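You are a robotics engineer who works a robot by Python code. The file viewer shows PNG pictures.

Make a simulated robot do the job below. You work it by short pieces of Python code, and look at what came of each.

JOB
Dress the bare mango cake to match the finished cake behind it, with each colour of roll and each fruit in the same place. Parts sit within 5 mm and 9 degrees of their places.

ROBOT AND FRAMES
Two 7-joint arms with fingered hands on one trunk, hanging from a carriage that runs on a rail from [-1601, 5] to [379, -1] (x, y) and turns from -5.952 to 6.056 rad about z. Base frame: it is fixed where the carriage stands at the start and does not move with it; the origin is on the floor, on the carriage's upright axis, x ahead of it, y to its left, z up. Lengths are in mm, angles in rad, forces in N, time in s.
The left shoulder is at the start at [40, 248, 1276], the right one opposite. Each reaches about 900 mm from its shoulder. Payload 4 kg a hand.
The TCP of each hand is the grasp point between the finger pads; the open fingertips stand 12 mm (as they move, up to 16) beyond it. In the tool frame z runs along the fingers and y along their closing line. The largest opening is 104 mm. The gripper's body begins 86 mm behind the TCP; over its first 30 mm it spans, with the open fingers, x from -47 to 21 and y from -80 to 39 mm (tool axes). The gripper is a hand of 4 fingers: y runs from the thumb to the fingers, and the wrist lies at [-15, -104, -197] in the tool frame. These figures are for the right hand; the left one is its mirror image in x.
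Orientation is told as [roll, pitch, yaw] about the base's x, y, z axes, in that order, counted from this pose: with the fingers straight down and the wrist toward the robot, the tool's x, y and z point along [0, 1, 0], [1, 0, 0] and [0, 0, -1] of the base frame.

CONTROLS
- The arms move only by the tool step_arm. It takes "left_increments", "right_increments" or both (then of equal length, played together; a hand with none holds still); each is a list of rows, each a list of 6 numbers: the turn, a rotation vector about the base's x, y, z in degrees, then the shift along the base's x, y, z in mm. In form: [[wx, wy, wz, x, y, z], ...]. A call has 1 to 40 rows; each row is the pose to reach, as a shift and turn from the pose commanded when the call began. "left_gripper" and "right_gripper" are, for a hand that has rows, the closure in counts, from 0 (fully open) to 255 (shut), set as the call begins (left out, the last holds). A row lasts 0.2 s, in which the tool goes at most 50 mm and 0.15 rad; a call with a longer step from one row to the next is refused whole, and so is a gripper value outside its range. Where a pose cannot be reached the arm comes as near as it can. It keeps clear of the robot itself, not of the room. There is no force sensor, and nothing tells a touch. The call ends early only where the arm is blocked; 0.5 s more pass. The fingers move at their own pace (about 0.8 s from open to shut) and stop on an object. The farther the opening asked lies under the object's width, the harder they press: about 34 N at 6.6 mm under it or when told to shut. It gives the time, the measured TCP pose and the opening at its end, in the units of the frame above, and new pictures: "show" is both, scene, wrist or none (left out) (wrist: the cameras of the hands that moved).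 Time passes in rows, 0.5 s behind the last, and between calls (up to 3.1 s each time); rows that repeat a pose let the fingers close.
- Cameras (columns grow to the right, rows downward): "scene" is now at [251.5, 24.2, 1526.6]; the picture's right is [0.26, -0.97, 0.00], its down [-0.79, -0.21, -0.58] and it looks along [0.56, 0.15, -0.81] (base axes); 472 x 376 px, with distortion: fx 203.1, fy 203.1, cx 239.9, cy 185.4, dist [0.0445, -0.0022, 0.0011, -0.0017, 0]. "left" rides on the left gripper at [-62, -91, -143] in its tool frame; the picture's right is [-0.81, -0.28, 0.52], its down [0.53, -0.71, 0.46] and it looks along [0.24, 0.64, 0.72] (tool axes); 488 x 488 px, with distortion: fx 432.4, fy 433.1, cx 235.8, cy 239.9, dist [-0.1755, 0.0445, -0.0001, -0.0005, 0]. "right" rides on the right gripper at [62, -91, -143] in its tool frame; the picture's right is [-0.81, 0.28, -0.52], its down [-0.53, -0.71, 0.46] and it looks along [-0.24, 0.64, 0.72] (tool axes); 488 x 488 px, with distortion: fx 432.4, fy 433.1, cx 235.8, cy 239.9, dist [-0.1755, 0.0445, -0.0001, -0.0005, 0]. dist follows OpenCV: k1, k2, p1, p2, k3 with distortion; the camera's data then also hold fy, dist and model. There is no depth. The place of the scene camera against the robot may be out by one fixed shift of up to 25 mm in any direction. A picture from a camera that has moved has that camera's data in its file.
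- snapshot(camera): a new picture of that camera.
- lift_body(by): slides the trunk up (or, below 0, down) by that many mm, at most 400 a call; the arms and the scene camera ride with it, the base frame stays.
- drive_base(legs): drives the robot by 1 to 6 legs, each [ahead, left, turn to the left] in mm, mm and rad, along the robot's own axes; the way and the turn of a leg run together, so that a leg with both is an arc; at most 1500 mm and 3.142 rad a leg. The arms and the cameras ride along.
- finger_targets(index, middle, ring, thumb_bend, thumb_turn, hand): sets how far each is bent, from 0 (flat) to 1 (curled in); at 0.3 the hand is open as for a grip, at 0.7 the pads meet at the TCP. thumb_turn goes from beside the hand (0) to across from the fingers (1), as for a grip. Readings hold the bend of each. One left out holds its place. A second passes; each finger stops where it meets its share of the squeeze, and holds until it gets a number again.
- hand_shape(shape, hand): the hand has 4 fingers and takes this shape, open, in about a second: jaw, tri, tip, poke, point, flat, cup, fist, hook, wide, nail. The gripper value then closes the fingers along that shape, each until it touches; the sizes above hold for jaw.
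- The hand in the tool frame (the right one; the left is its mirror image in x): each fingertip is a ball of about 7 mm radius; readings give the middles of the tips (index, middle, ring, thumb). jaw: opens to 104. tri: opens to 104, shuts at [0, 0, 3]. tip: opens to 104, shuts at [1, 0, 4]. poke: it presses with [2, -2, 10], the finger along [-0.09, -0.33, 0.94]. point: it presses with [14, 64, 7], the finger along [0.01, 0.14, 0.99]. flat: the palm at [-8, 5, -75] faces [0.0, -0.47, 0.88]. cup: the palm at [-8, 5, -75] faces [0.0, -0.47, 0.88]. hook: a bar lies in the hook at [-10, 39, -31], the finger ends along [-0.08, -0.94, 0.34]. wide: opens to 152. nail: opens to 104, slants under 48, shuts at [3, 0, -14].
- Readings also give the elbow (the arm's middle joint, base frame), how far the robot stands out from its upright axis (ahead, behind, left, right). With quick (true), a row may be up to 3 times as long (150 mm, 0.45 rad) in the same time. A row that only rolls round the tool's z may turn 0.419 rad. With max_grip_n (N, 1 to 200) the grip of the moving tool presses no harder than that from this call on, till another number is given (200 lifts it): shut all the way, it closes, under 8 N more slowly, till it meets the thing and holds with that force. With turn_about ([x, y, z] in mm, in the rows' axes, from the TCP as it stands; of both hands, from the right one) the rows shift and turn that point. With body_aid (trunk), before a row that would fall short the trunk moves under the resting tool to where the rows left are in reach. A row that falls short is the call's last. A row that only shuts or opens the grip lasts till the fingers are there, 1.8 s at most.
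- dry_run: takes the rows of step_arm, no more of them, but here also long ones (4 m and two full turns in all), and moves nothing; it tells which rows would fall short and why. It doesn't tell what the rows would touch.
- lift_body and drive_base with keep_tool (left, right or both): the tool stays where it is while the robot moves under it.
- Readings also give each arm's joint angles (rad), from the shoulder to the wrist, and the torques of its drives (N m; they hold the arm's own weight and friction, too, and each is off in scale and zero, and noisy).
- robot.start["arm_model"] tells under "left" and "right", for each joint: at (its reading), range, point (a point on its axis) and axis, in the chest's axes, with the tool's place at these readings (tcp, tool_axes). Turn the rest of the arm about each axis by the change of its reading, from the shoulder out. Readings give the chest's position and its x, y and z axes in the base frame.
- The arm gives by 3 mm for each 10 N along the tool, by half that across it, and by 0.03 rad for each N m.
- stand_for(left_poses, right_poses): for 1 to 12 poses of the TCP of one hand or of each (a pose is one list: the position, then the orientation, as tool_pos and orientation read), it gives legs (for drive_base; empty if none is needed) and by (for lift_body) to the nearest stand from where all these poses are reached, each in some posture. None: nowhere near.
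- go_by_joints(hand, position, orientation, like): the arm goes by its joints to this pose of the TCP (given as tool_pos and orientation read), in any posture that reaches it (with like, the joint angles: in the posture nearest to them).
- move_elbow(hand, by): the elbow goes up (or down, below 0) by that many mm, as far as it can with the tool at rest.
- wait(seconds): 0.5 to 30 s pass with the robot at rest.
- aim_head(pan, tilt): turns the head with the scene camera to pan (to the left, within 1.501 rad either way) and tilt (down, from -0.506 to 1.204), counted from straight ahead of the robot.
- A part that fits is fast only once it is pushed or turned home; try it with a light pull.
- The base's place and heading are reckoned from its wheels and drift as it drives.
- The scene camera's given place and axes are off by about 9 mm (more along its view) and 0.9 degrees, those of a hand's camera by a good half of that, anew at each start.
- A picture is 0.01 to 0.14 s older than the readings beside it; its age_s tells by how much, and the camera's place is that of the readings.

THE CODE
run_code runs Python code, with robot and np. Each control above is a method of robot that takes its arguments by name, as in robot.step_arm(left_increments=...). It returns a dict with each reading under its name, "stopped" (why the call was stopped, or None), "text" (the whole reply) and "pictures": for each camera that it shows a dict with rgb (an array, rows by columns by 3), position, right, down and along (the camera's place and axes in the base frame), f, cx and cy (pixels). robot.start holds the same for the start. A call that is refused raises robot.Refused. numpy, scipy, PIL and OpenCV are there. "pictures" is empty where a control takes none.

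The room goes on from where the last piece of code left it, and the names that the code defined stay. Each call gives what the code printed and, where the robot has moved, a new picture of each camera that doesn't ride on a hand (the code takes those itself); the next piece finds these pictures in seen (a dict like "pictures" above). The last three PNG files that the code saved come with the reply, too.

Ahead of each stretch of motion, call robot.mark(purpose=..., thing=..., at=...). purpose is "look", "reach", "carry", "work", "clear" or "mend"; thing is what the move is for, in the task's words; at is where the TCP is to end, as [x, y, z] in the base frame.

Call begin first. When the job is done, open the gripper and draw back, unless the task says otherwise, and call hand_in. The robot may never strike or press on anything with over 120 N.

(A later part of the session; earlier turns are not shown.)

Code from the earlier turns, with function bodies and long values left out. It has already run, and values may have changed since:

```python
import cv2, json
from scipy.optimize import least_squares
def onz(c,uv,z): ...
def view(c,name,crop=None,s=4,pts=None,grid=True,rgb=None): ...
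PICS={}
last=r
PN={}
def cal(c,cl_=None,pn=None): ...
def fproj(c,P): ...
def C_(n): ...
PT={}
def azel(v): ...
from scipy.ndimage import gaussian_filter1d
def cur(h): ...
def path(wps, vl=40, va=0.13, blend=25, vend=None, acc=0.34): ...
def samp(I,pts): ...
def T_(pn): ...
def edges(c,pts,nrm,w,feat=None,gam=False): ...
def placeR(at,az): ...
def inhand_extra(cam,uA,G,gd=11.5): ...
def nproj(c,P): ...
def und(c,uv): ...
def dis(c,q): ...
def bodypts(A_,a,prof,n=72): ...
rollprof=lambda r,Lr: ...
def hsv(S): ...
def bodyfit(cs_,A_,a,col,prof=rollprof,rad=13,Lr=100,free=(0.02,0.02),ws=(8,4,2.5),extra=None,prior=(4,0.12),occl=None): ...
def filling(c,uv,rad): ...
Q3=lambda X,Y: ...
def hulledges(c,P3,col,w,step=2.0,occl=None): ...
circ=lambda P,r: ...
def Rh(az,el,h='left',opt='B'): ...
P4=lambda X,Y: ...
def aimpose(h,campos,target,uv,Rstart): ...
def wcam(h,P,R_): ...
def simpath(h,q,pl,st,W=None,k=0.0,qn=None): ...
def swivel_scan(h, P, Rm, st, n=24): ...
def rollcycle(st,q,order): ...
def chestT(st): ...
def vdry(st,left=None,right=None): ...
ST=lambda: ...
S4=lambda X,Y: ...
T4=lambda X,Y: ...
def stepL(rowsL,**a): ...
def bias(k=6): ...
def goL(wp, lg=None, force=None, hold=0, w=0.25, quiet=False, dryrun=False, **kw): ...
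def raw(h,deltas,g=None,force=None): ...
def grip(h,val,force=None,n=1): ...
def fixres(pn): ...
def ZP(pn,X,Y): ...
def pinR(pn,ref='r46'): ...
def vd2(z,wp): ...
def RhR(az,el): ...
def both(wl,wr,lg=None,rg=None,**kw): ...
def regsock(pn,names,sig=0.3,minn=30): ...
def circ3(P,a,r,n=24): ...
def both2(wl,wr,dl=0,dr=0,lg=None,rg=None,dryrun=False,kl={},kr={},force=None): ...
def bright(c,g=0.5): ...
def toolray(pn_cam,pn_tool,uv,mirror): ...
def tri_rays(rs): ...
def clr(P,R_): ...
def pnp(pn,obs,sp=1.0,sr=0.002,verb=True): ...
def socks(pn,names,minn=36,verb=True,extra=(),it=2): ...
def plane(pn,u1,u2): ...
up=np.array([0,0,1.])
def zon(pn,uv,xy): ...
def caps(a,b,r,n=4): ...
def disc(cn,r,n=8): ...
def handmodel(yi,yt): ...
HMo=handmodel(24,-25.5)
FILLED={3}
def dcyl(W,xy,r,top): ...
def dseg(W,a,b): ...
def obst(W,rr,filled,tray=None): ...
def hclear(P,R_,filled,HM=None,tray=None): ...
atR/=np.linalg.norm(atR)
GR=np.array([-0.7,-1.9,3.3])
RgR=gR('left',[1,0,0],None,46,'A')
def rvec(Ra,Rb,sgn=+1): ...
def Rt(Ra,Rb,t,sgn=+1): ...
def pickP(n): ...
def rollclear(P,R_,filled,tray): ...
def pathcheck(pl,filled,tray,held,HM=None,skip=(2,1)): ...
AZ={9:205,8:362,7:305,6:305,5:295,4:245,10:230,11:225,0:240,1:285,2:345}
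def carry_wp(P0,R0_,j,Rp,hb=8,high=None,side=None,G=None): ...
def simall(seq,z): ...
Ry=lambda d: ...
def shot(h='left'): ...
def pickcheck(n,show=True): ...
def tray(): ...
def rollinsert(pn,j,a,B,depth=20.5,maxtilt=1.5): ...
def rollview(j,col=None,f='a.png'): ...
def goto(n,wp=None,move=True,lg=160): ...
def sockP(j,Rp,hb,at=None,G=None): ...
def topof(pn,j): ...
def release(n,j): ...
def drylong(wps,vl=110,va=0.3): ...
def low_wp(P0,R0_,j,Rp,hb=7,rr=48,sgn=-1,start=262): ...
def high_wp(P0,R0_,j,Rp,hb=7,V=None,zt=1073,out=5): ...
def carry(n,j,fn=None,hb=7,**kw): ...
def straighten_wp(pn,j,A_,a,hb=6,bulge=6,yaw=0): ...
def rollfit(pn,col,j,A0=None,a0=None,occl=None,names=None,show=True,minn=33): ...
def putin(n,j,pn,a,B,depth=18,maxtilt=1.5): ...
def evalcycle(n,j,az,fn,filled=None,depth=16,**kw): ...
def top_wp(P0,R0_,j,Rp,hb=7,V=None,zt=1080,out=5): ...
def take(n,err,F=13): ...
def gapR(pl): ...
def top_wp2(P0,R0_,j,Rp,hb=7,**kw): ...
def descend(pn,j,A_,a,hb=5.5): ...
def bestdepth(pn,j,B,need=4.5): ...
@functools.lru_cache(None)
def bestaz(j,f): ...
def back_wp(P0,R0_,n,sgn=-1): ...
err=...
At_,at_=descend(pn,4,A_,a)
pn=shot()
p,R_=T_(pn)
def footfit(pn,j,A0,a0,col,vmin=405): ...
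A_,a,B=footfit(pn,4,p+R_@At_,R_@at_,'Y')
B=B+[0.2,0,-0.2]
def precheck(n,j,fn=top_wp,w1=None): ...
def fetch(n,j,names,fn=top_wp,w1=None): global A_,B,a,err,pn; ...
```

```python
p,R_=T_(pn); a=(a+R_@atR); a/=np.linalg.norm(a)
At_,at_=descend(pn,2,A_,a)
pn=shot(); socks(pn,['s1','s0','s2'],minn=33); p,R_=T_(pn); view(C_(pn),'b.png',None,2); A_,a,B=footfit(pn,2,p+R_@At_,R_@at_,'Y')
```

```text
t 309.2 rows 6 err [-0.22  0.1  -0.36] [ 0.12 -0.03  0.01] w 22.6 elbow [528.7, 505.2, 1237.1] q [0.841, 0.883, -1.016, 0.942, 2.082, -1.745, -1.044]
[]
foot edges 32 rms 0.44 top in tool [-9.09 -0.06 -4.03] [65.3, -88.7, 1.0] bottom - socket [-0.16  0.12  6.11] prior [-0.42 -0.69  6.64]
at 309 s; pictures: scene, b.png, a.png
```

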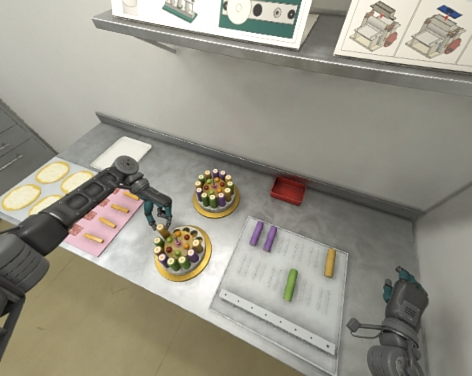

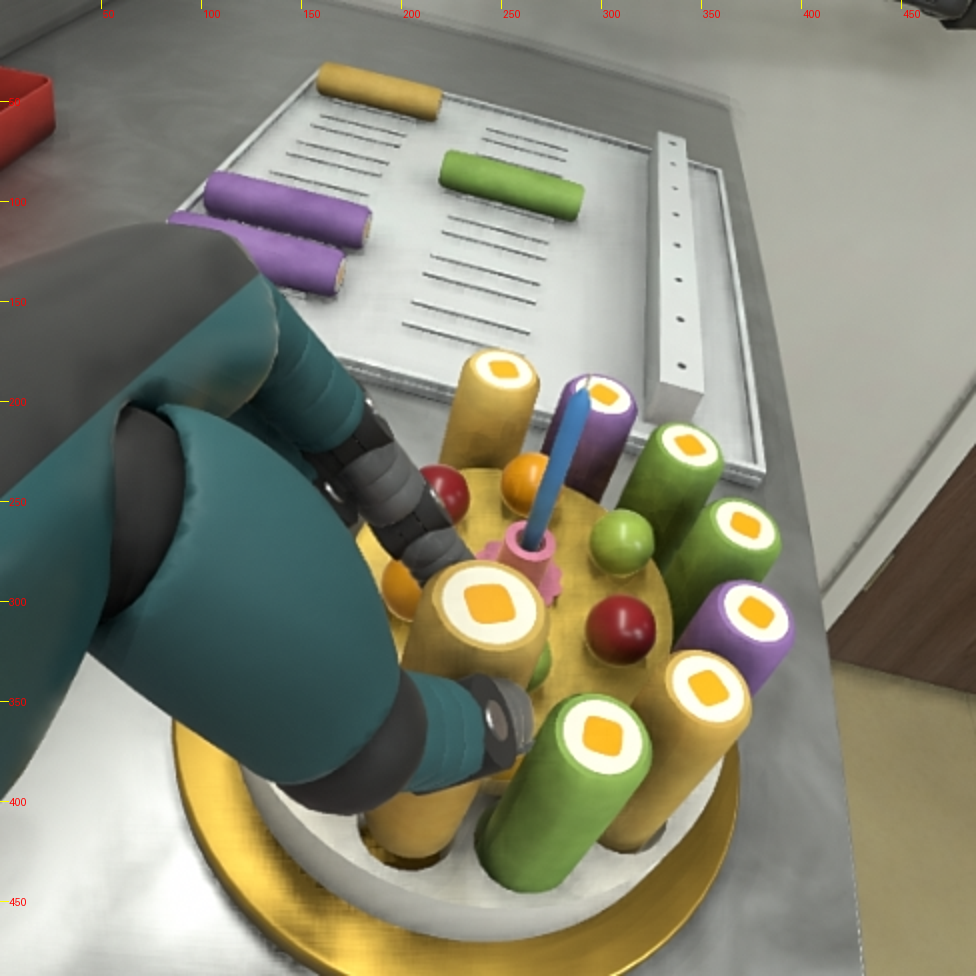

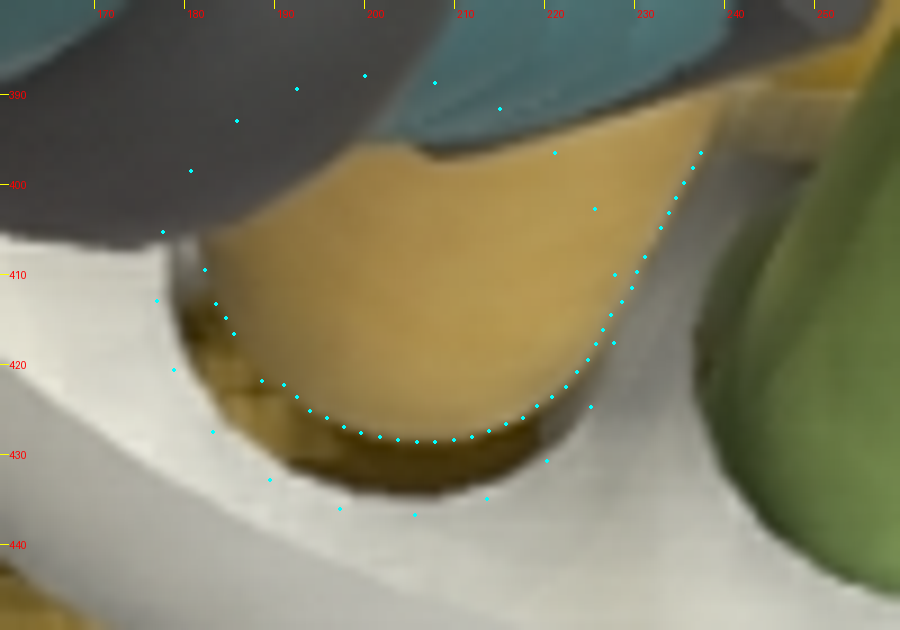

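```python
def rimreg(pn,j,vmin=408,umax=224,extra=()):
    c=cal(PICS[pn]) if pn not in PN else C_(pn); P=PT['s%d'%j].copy(); th=np.linspace(0,2*np.pi,120,endpoint=False); u=np.c_[np.cos(th),np.sin(th),0*th]
    for ww in(3.5,2.5,2):
        p=fproj(c,P+14.85*u); tg=np.roll(p,-1,0)-np.roll(p,1,0); n=np.c_[tg[:,1],-tg[:,0]]; n/=np.linalg.norm(n,axis=1,keepdims=True); n*=np.sign(((p-p.mean(0))*n).sum(1))[:,None]
        k=(p[:,1]>vmin)&(p[:,0]<umax); E,g=edges(c,p[k],n[k],ww,lambda S:-S.mean(-1)); ok=g>0.15*np.percentile(g,80); Q=onz(c,E[ok],P[2])
        s=least_squares(lambda x:np.hypot(Q[:,0]-x[0],Q[:,1]-x[1])-14.85,P[:2],loss='cauchy',f_scale=0.3); P[:2]=s.x
    print('rim shift',P-PT['s%d'%j],(np.abs(s.fun)<0.4).sum(),len(Q)); pnp(pn,[(PT['s%d'%j],fproj(c,P)[0],0.25)]+list(extra))
rimreg(pn,2); p,R_=T_(pn); A_,a,B=footfit(pn,2,p+R_@At_,R_@at_,'Y')
```

```text
rim shift [-0.35 -1.05  0.  ] 48 48
l117 pn [ 0.31 -0.02 -0.  ] [-0.   -0.02  0.01] res px [0.01]
foot edges 32 rms 0.44 top in tool [-9.09 -0.06 -4.03] [65.7, -88.7, 1.0] bottom - socket [0.16 0.97 5.68] prior [-0.11  0.16  6.21]
at 309 s; pictures: a.png
```

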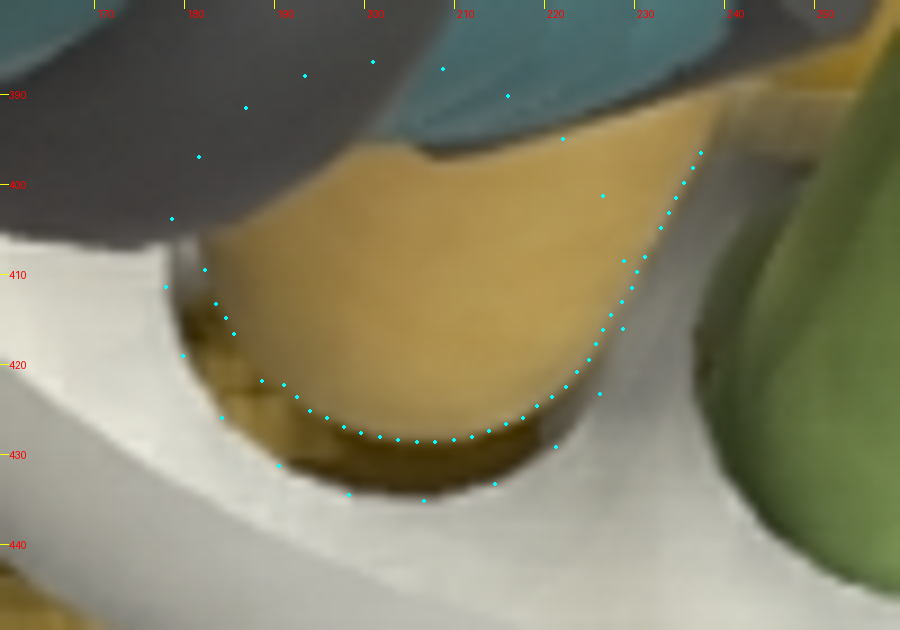

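```python
putin('Y5',2,pn,a,B,depth=bestdepth(pn,2,B,6))
```

```text
depth 19 (np.float64(9.268300603117488), 's3')
t 310.8 moved [ -0.6  -0.6 -23.1] asked [ -0.16  -0.97 -24.68] w 22.6
t 312.1 w 33.8 [[0.2, 24.0, 4.1], [7.7, -3.4, -50.2], [25.6, -7.5, -58.1], [0.5, -25.2, 2.8]]
l119 seated top (array([234.83, 324.01]), array([ -0.84,   0.1 , 970.7 ]))
at 312 s; pictures: scene, b.png, c.png
```

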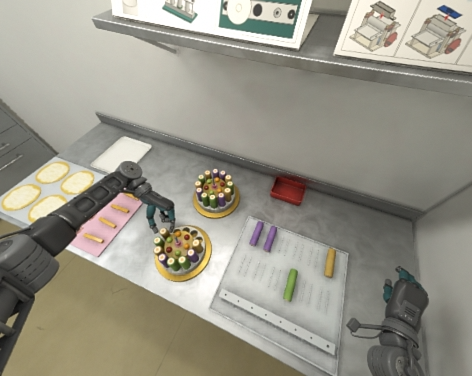

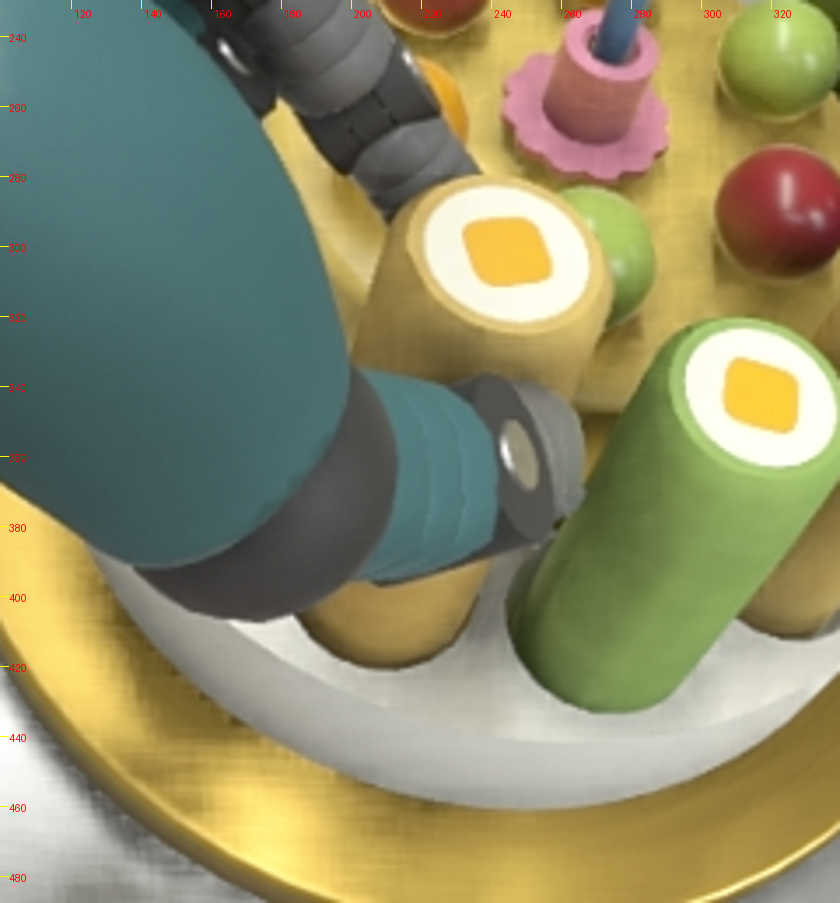

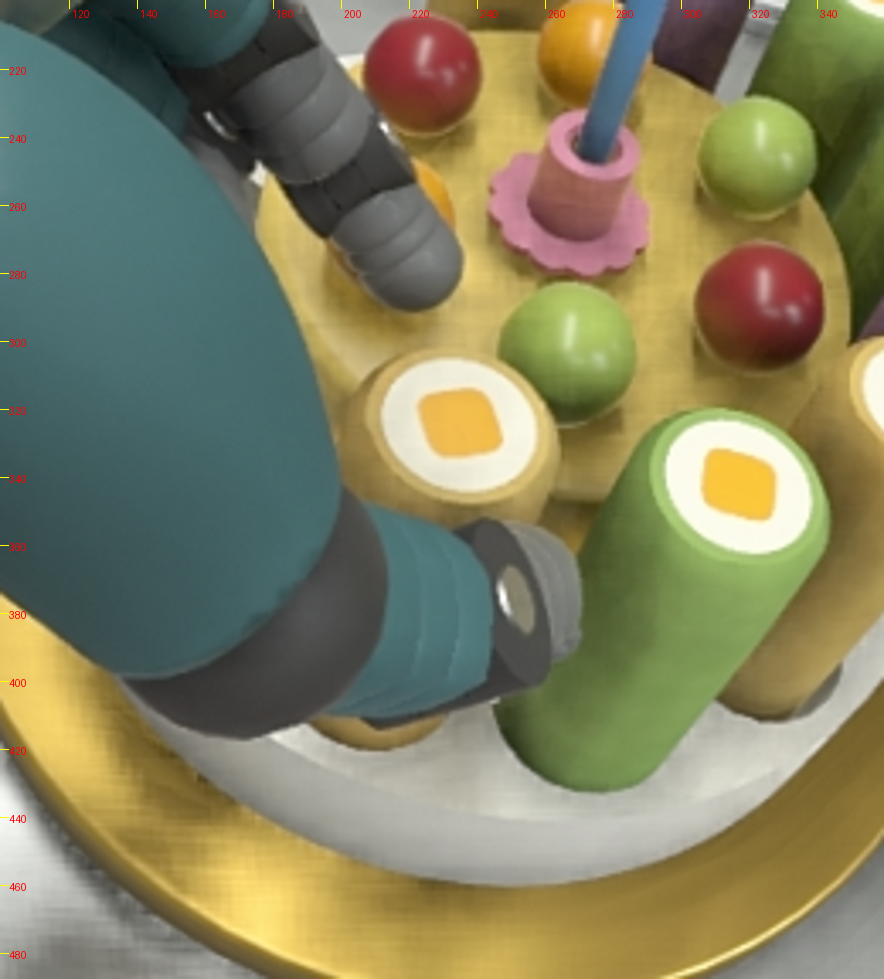

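```python
fetch('G4',10,['s0','s1','s11','s10'])
```

```text
G4 10 back 25 candle [(39.9, 'table'), (21.6, 's9')] right gap 85 ok [ 0.67  0.77 -0.82  1.15  1.97 -1.5  -0.74]
G4 21 [(np.float64(5.4), 'table', 'hand')] True [ 0.33  0.43 -1.32  1.83 -0.05 -0.62 -0.42]
t 316.8 rows 21 err [ 0.38 -0.2  -0.48] [-0.11 -0.18 -0.01] w 34.4 elbow [471.5, 371.8, 1090.3] q [0.347, 0.44, -1.332, 1.831, -0.063, -0.62, -0.389]
l120 filling px [240.77 303.9 ] pred [243.18 303.98] pinch - wanted [ 0.25  0.2  -1.34] by reading [ 0.44 -0.08 -0.46]
t 318.2 w 22.0 [[-0.8, 16.3, 3.4], [8.8, -3.0, -51.9], [24.1, -7.2, -61.1], [-0.4, -20.1, 3.1]]
fill [243.54 304.96]
18 [(np.float64(40.1), 'table', 'hand'), (np.float64(21.6), 's9', 'roll')]
t 322.3 rows 18 err [-0.91  2.45  1.5 ] [ 0.3  -0.02 -0.02] w 21.9 elbow [514.2, 508.4, 1233.2] q [0.777, 0.902, -0.817, 1.363, 2.063, -1.538, -0.541]
l122 pn [ 0.18 -1.03  0.3 ] [-0.08 -0.01  0.  ] res px [0.17]
[('s10', 44)]
fill [242.43 305.95] top in tool [-8.01 -1.87 -4.95] axis [116.8, -89.3, 1.0] in tool [0.7  0.   0.71] bottom - socket [ 4.64 -0.99 88.51] [(100, 103)] [0.34] [0.04 0.34 0.4  0.17 0.21]
at 322 s; pictures: scene, a.png, b.png
```

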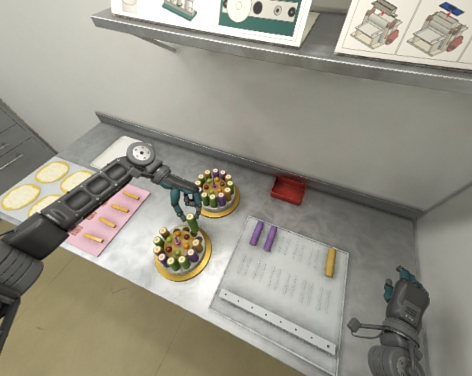

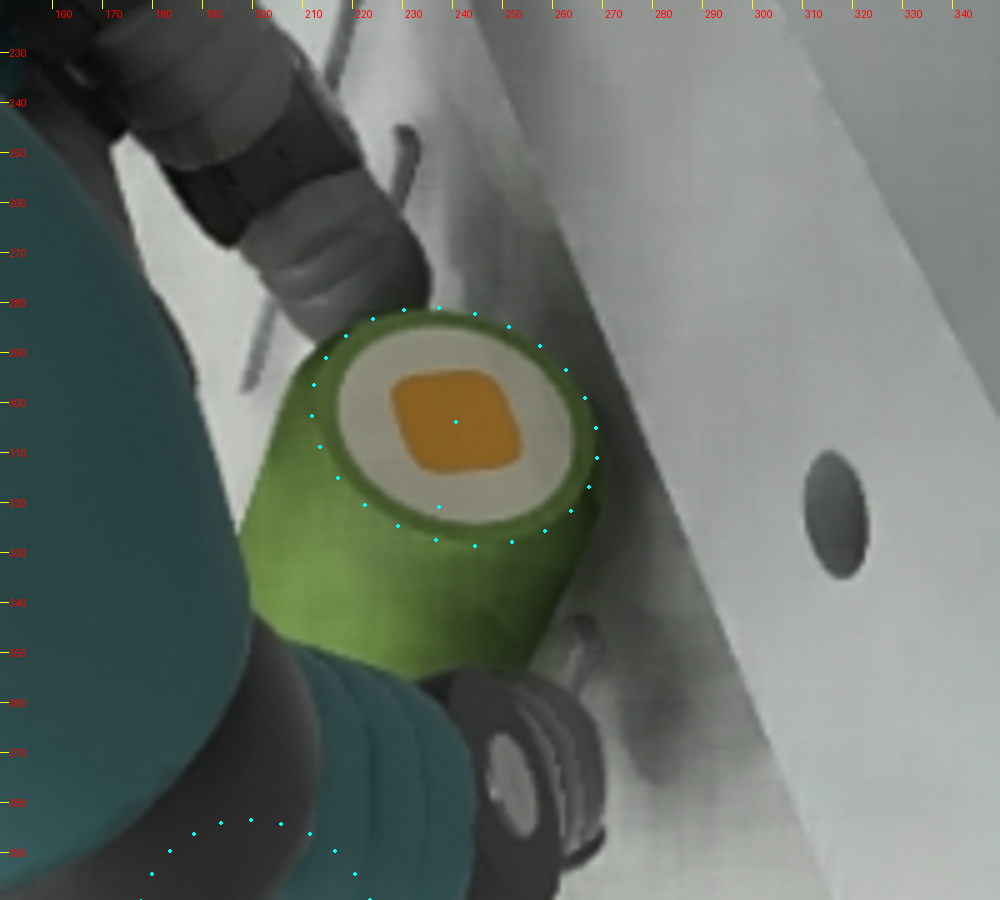

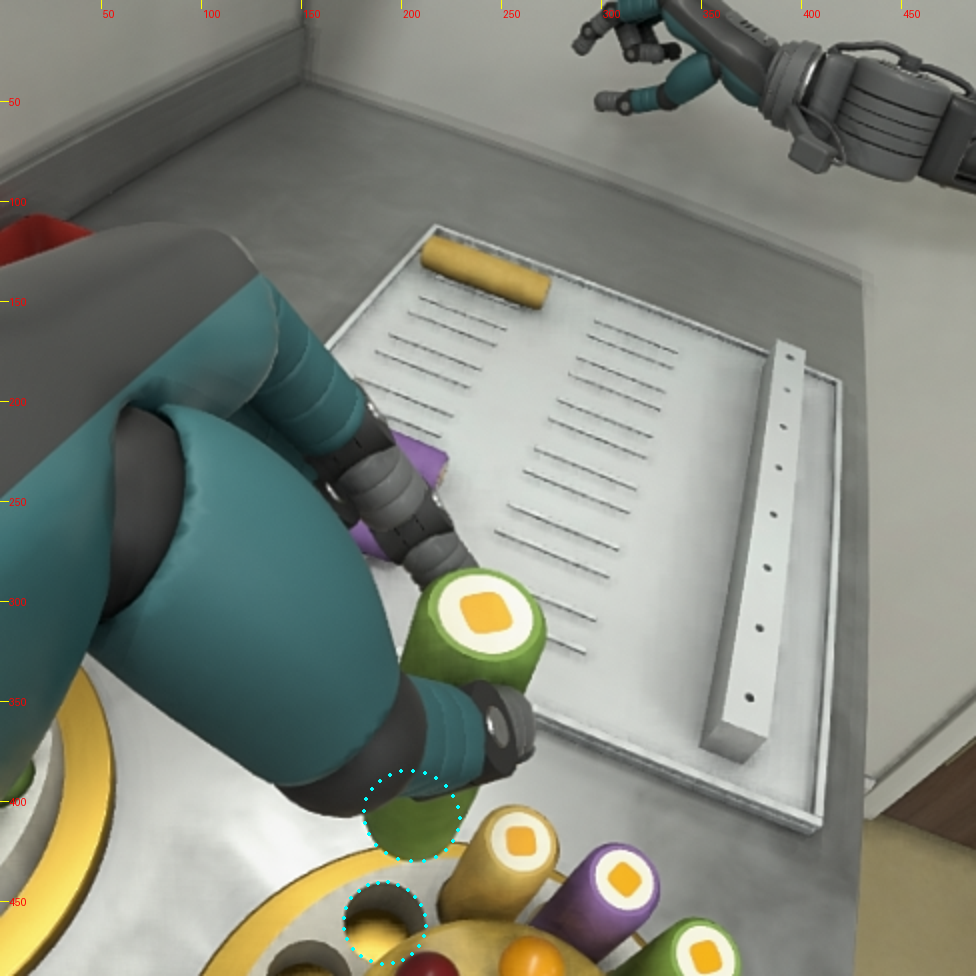

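```python
At_,at_=descend(pn,10,A_,a)
pn=shot(); socks(pn,['s11','s0'],minn=33,verb=False); p,R_=T_(pn); A_,a,B=rollfit(pn,'G',10,p+R_@At_,R_@at_,names=['s11','s0']); print('prior',p+R_@(At_+98.7*at_)-PT['s10']); view(C_(pn),'b.png',None,2)
```

```text
t 324.0 rows 6 err [ 0.23  0.13 -1.67] [-0.   -0.09 -0.07] w 21.9 elbow [520.1, 490.0, 1202.4] q [0.691, 0.822, -0.838, 1.22, 2.004, -1.496, -0.698]
l123 pn [-0.25 -0.46  0.12] [-0.03  0.01 -0.01] res px [0.02]
[('s11', 62)]
fill [242.4  305.94] top in tool [-7.8  -1.42 -4.25] axis [54.9, -89.5, 1.0] in tool [0.71 0.01 0.71] bottom - socket [ 0.81 -1.3   3.48] [(53, 62)] [0.38] [0.06 0.43 0.5  0.29 0.34]
prior [-0.17 -0.54  4.14]
at 324 s; pictures: scene, a.png, b.png
```

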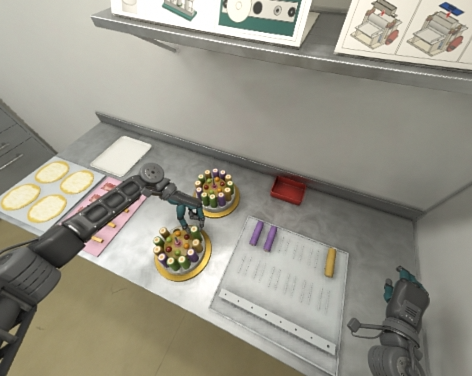

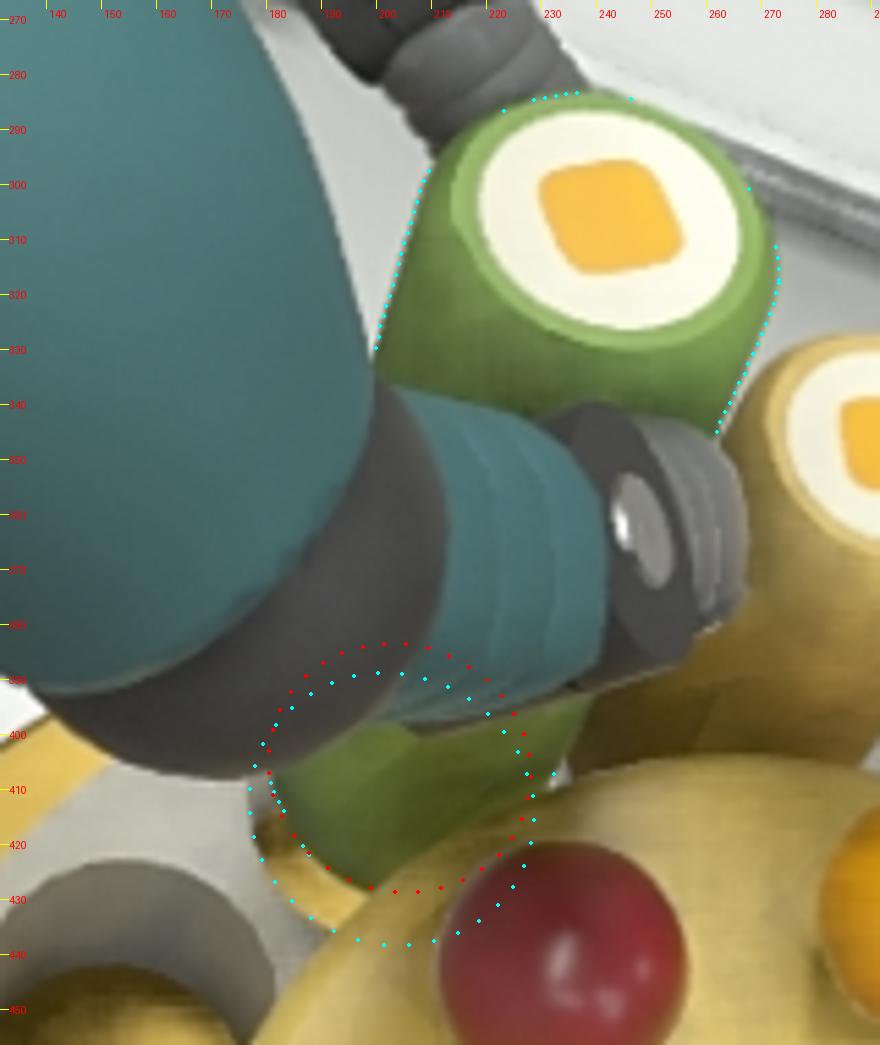

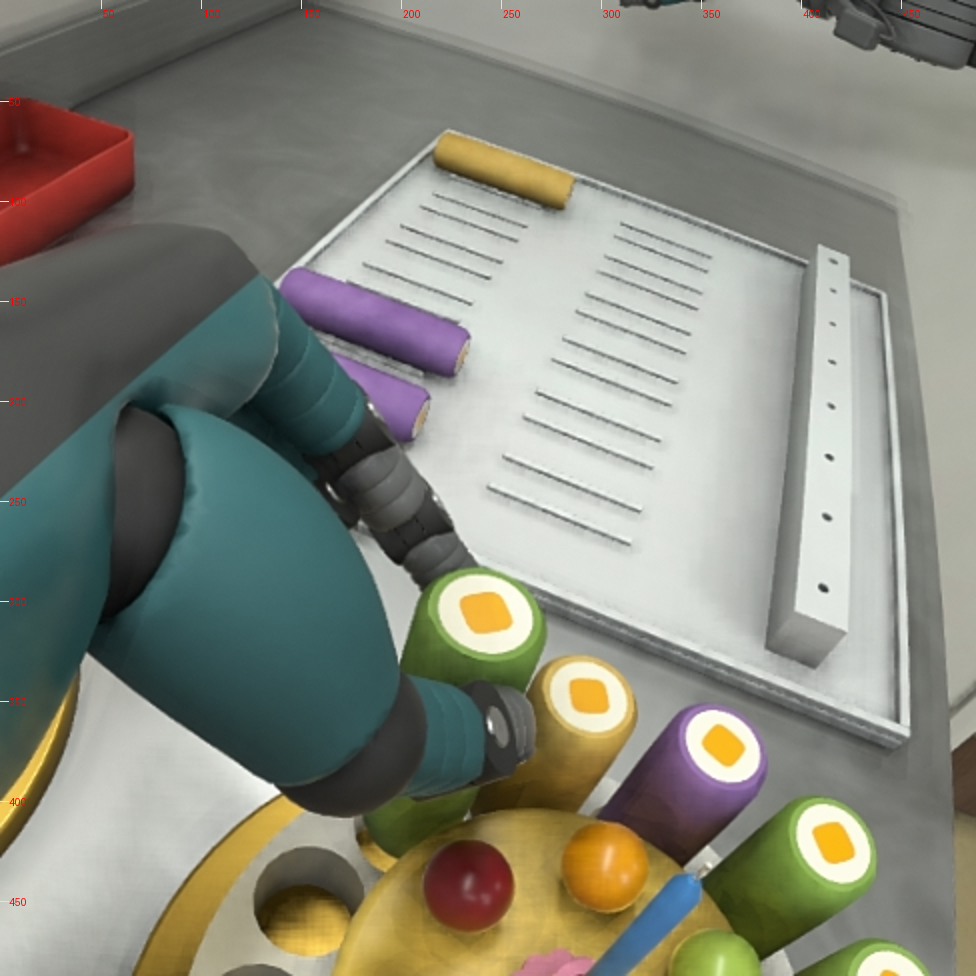

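```python
B=(B+p+R_@(At_+98.7*at_))/2
putin('G4',10,pn,a,B,depth=bestdepth(pn,10,B,6))
Pg=pickP('Y6'); P0,R0_=cur('left'); U=P0*[1,1,0]+[0,0,1018]
w1=[(U,R0_),(U*[1,1,0]+[18,-90,1018],Rt(R0_,RgR,0.3,-1)),(np.array([845,20,985.]),Rt(R0_,RgR,0.8,-1)),(Pg+[-10,70,42],RgR),(Pg+[-8,0,34],RgR),(Pg,RgR)]
pl=path([cur('left')]+w1,vend=0.12,va=0.14,vl=45); print([round(gapR([x])) for x in pl]); print([('%.0f%s'%hclear(P,R_,FILLED,HMo,tray())) for P,R_ in pl])
print(precheck('Y6',11,top_wp2,w1))
```

```text
depth 17 (np.float64(6.778090007063742), 'k5')
t 325.7 moved [ -0.2   1.1 -20.7] asked [ -0.32   0.92 -20.81] w 21.9
t 327.0 w 34.3 [[-0.7, 24.2, 4.1], [9.3, -4.5, -48.2], [25.3, -6.3, -57.4], [-0.1, -26.2, 2.4]]
l125 seated top (array([233.67, 326.67]), array([  0.32,   0.02, 973.72]))
[457, 448, 422, 397, 371, 338, 303, 268, 234, 198, 162, 120, 80, 50, 28, 12, 11, 23, 32, 36]
['11s10', '30candle', '33s10', '37s9', '49s9', '68s9', '90s9', '105P1', '96P1', '92P2', '83P2', '78P2', '70table', '53table', '27Y6', '16Y6', '15Y6', '8Y6', '3Y6', '3Y6']
Y6 11 back 30 candle [(34.6, 'table'), (16.9, 's10')] right gap 11 ok [ 0.72  0.71 -0.74  0.98  1.9  -1.61 -0.81]
True
at 327 s; pictures: scene, b.png, c.png
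```

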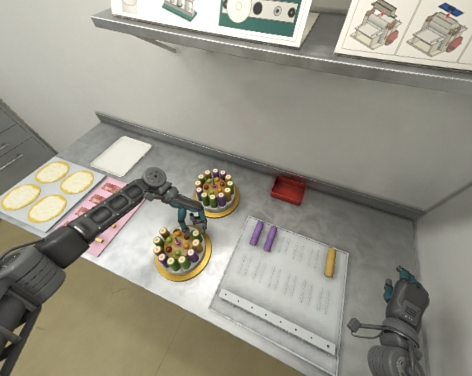

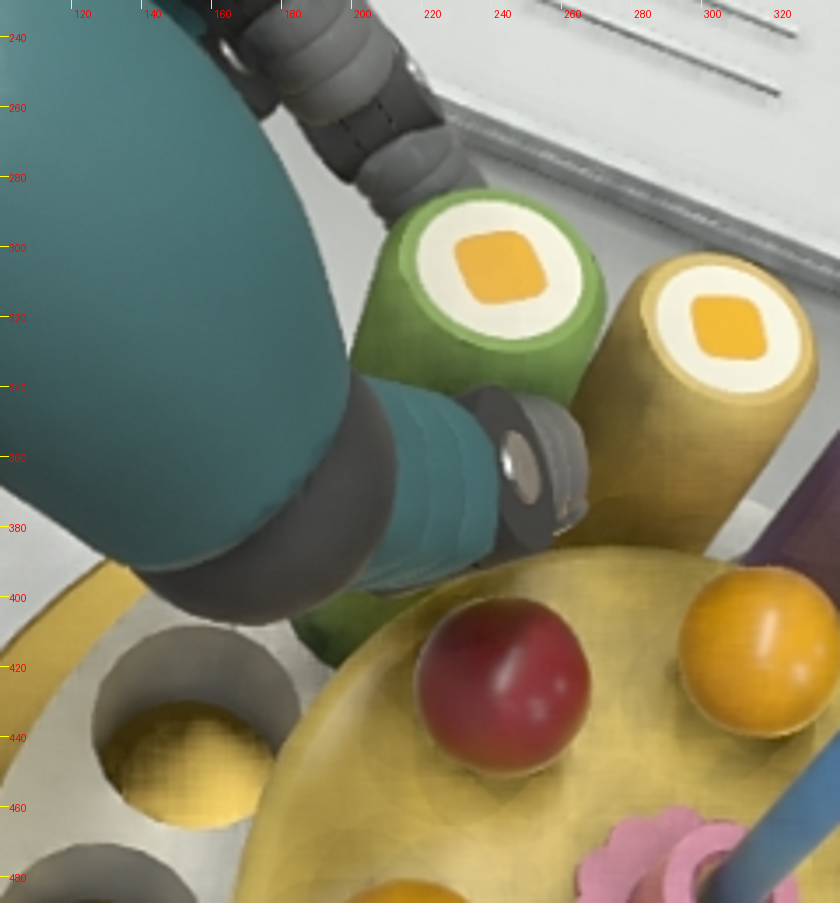

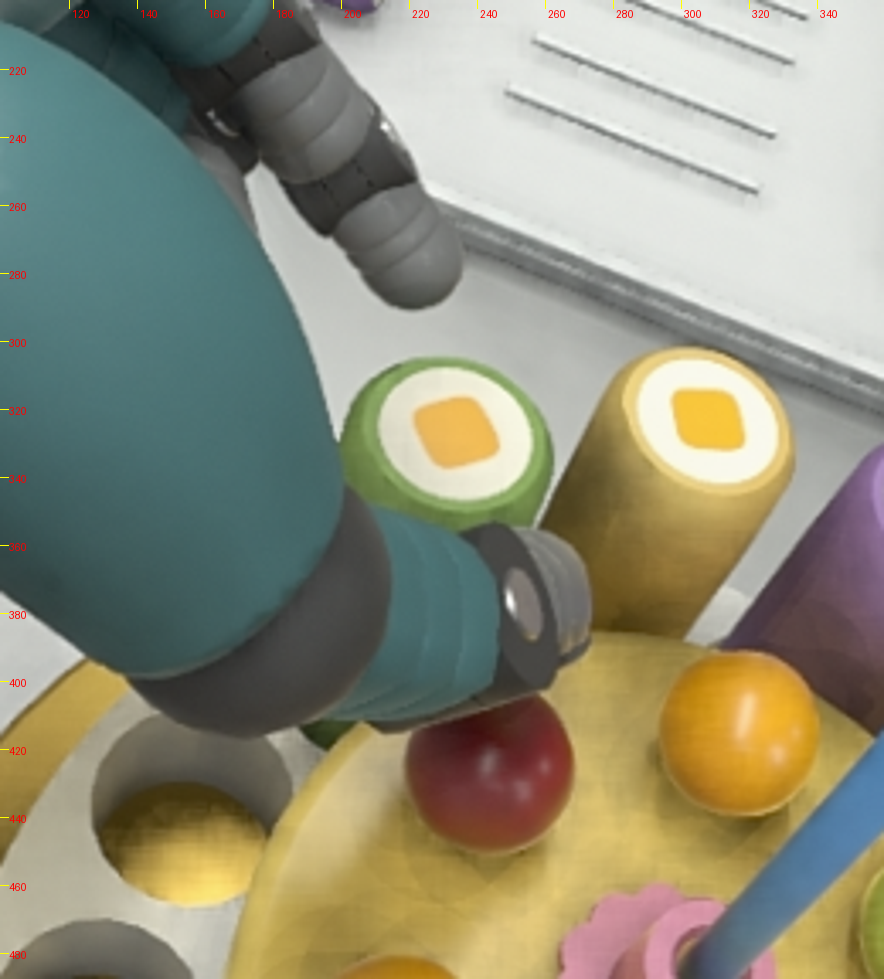

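```python
fetch('Y6',11,['s0','s1','s11'],top_wp2,w1)
```

```text
Y6 11 back 30 candle [(34.6, 'table'), (16.9, 's10')] right gap 11 ok [ 0.72  0.71 -0.74  0.98  1.9  -1.61 -0.81]
Y6 20 [(np.float64(5.4), 'table', 'hand')] True [ 0.56 -0.02 -1.29  1.24  0.18 -0.53 -0.57]
t 331.4 rows 20 err [ 0.38 -0.8  -1.78] [ 0.17 -0.    0.22] w 34.3 elbow [558.1, 238.7, 1102.5] q [0.553, -0.017, -1.279, 1.248, 0.169, -0.541, -0.576]
l126 filling px [243.4  304.32] pred [242.12 306.85] pinch - wanted [ 0.79 -0.45 -0.61] by reading [ 0.09 -1.12 -1.17]
t 332.7 w 23.9 [[-1.5, 17.3, 4.8], [7.6, -4.1, -52.2], [25.3, -6.9, -59.4], [-0.1, -20.1, 3.7]]
fill [243.23 304.89]
19 [(np.float64(33.6), 'table', 'hand'), (np.float64(16.9), 's10', 'roll')]
t 337.0 rows 19 err [-0.66 -0.07  0.6 ] [-0.36  0.   -0.13] w 23.0 elbow [533.6, 491.9, 1221.3] q [0.761, 0.799, -0.66, 1.192, 1.948, -1.688, -0.593]
l128 pn [ 0.33 -0.49  0.15] [-0.04 -0.02  0.01] res px [0.1]
[('s11', 41)]
fill [242.19 305.95] top in tool [-7.89 -1.63 -4.59] axis [-104.9, -89.3, 1.0] in tool [0.7  0.01 0.72] bottom - socket [ 7.74 -2.51 86.91] [(87, 88)] [0.38] [0.05 0.41 0.47 0.16 0.26]
at 337 s; pictures: scene, a.png, b.png
```

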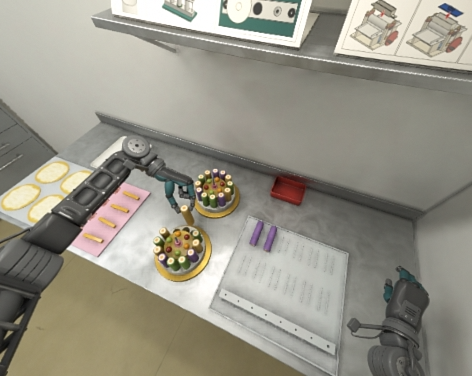

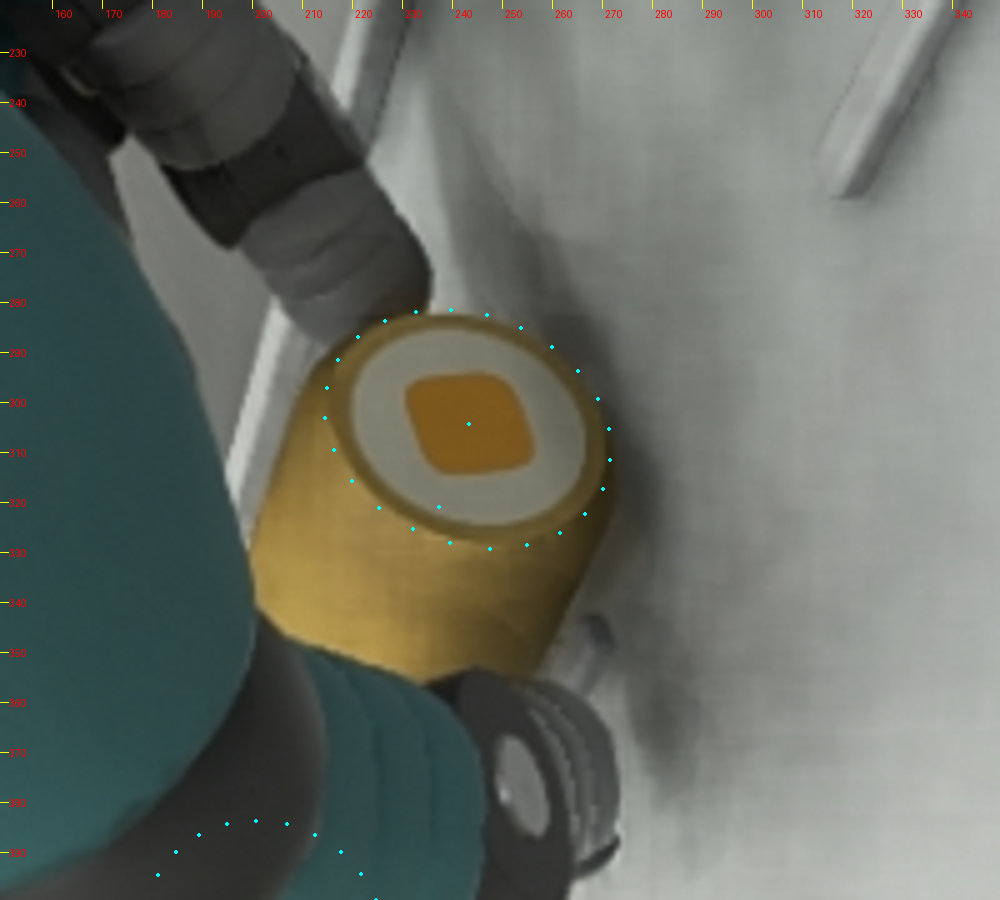

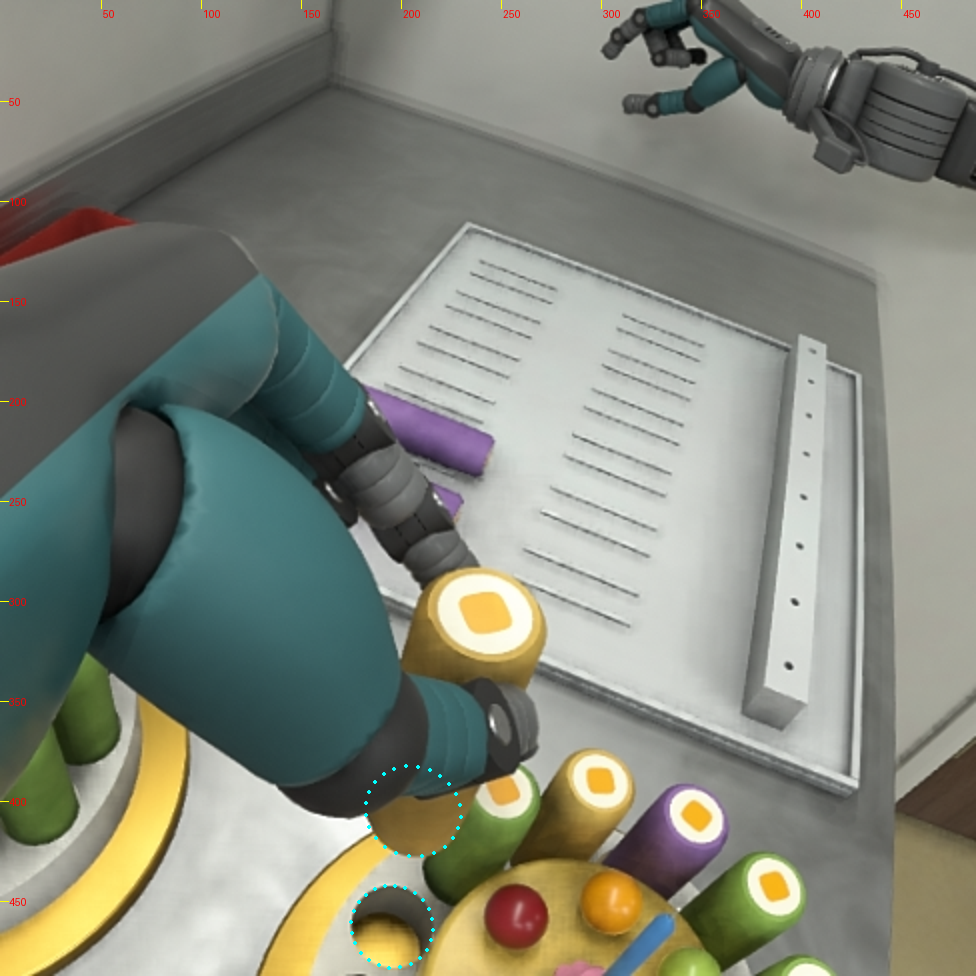

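```python
At_,at_=descend(pn,11,A_,a,hb=6)
pn=shot(); g=socks(pn,['s0','s1'],minn=40); p,R_=T_(pn); view(C_(pn),'b.png',None,2); A_,a,B=footfit(pn,11,p+R_@At_,R_@at_,'Y')
```

```text
t 338.7 rows 6 err [-0.31  0.62 -0.42] [ 0.03 -0.03 -0.01] w 23.0 elbow [532.5, 477.1, 1195.2] q [0.702, 0.742, -0.709, 1.051, 1.906, -1.63, -0.761]
[]
foot edges 35 rms 0.77 top in tool [-7.87 -1.91 -4.87] [-96.9, -89.2, 1.0] bottom - socket [-0.24  0.29  5.52] prior [-0.41  0.13  5.33]
at 339 s; pictures: scene, b.png, a.png
```

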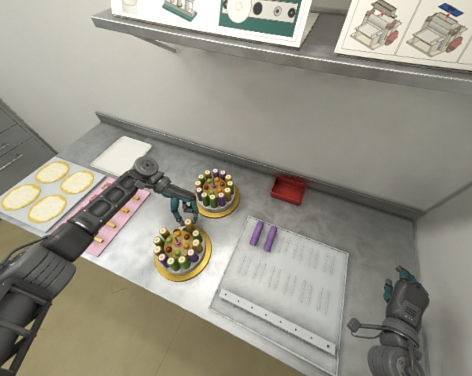

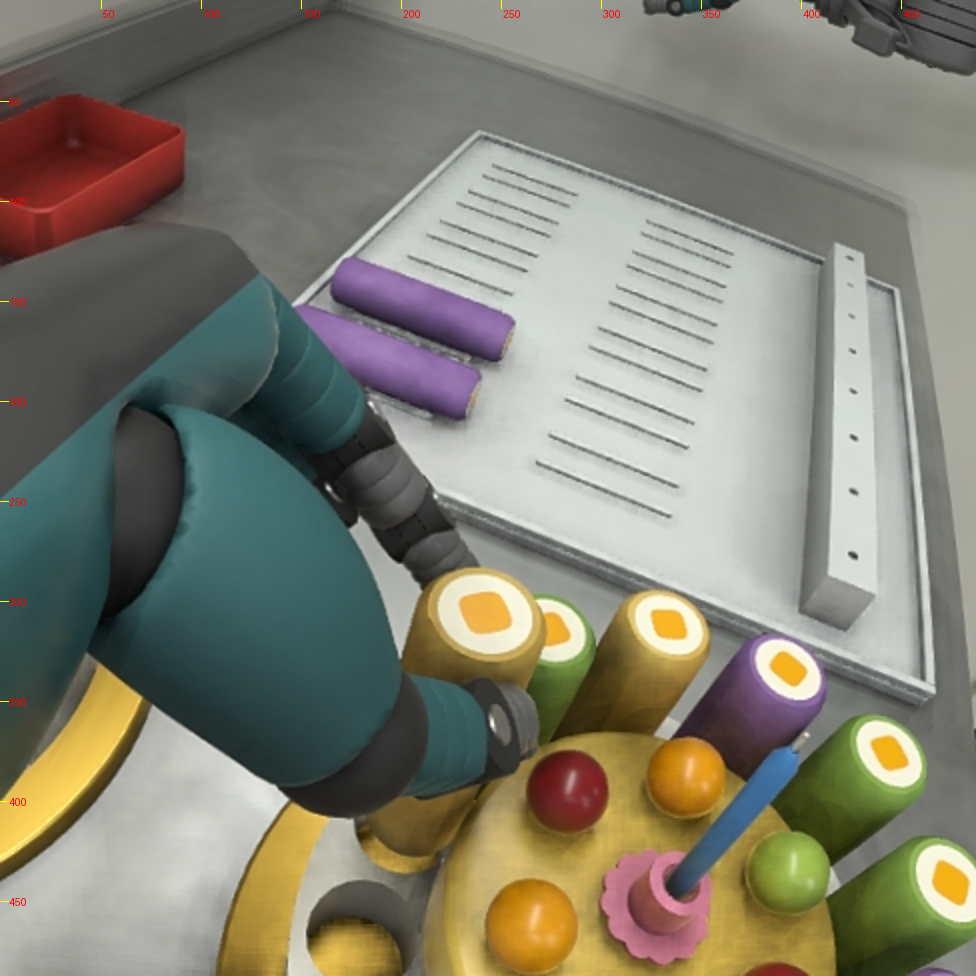

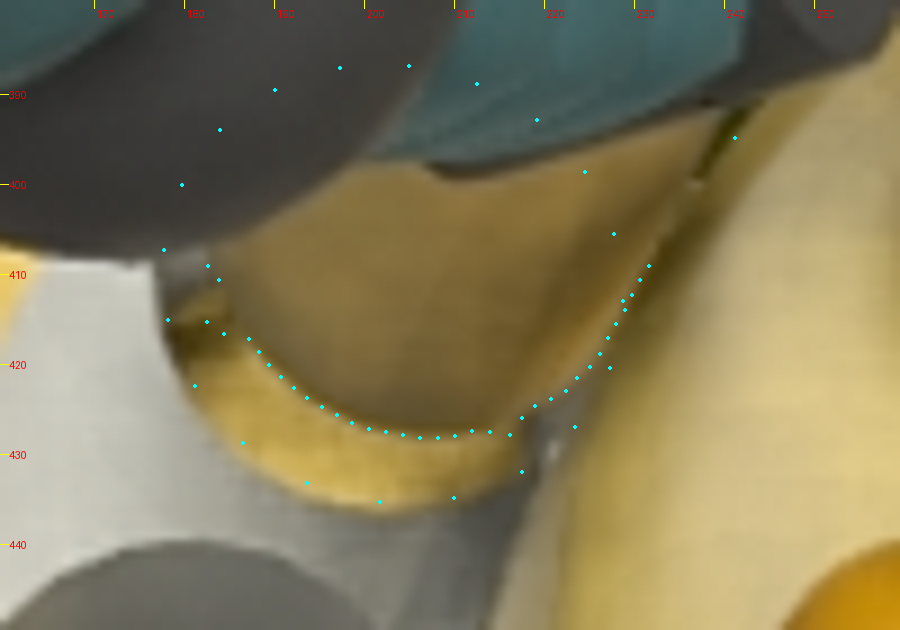

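```python
c=C_(pn); u=fproj(c,PT['s11'])[0]; dS=np.ravel(onz(c,u+[-0.8,1.2],PT['s11'][2]))-PT['s11']; print(dS); B=B-dS
putin('Y6',11,pn,a,B,depth=bestdepth(pn,11,B,6))
```

```text
[0.15 0.87 0.  ]
depth 19 (np.float64(10.185220484517437), 's10')
t 340.5 moved [ -0.3   0.7 -24.9] asked [  0.38   0.59 -24.52] w 21.3
t 341.8 w 35.3 [[-0.1, 24.9, 4.3], [9.8, -3.8, -48.0], [25.0, -7.4, -55.7], [0.2, -24.7, 3.9]]
l131 seated top (array([237.4 , 325.83]), array([ -0.92,  -0.03, 969.9 ]))
at 342 s; pictures: scene, b.png, c.png
```

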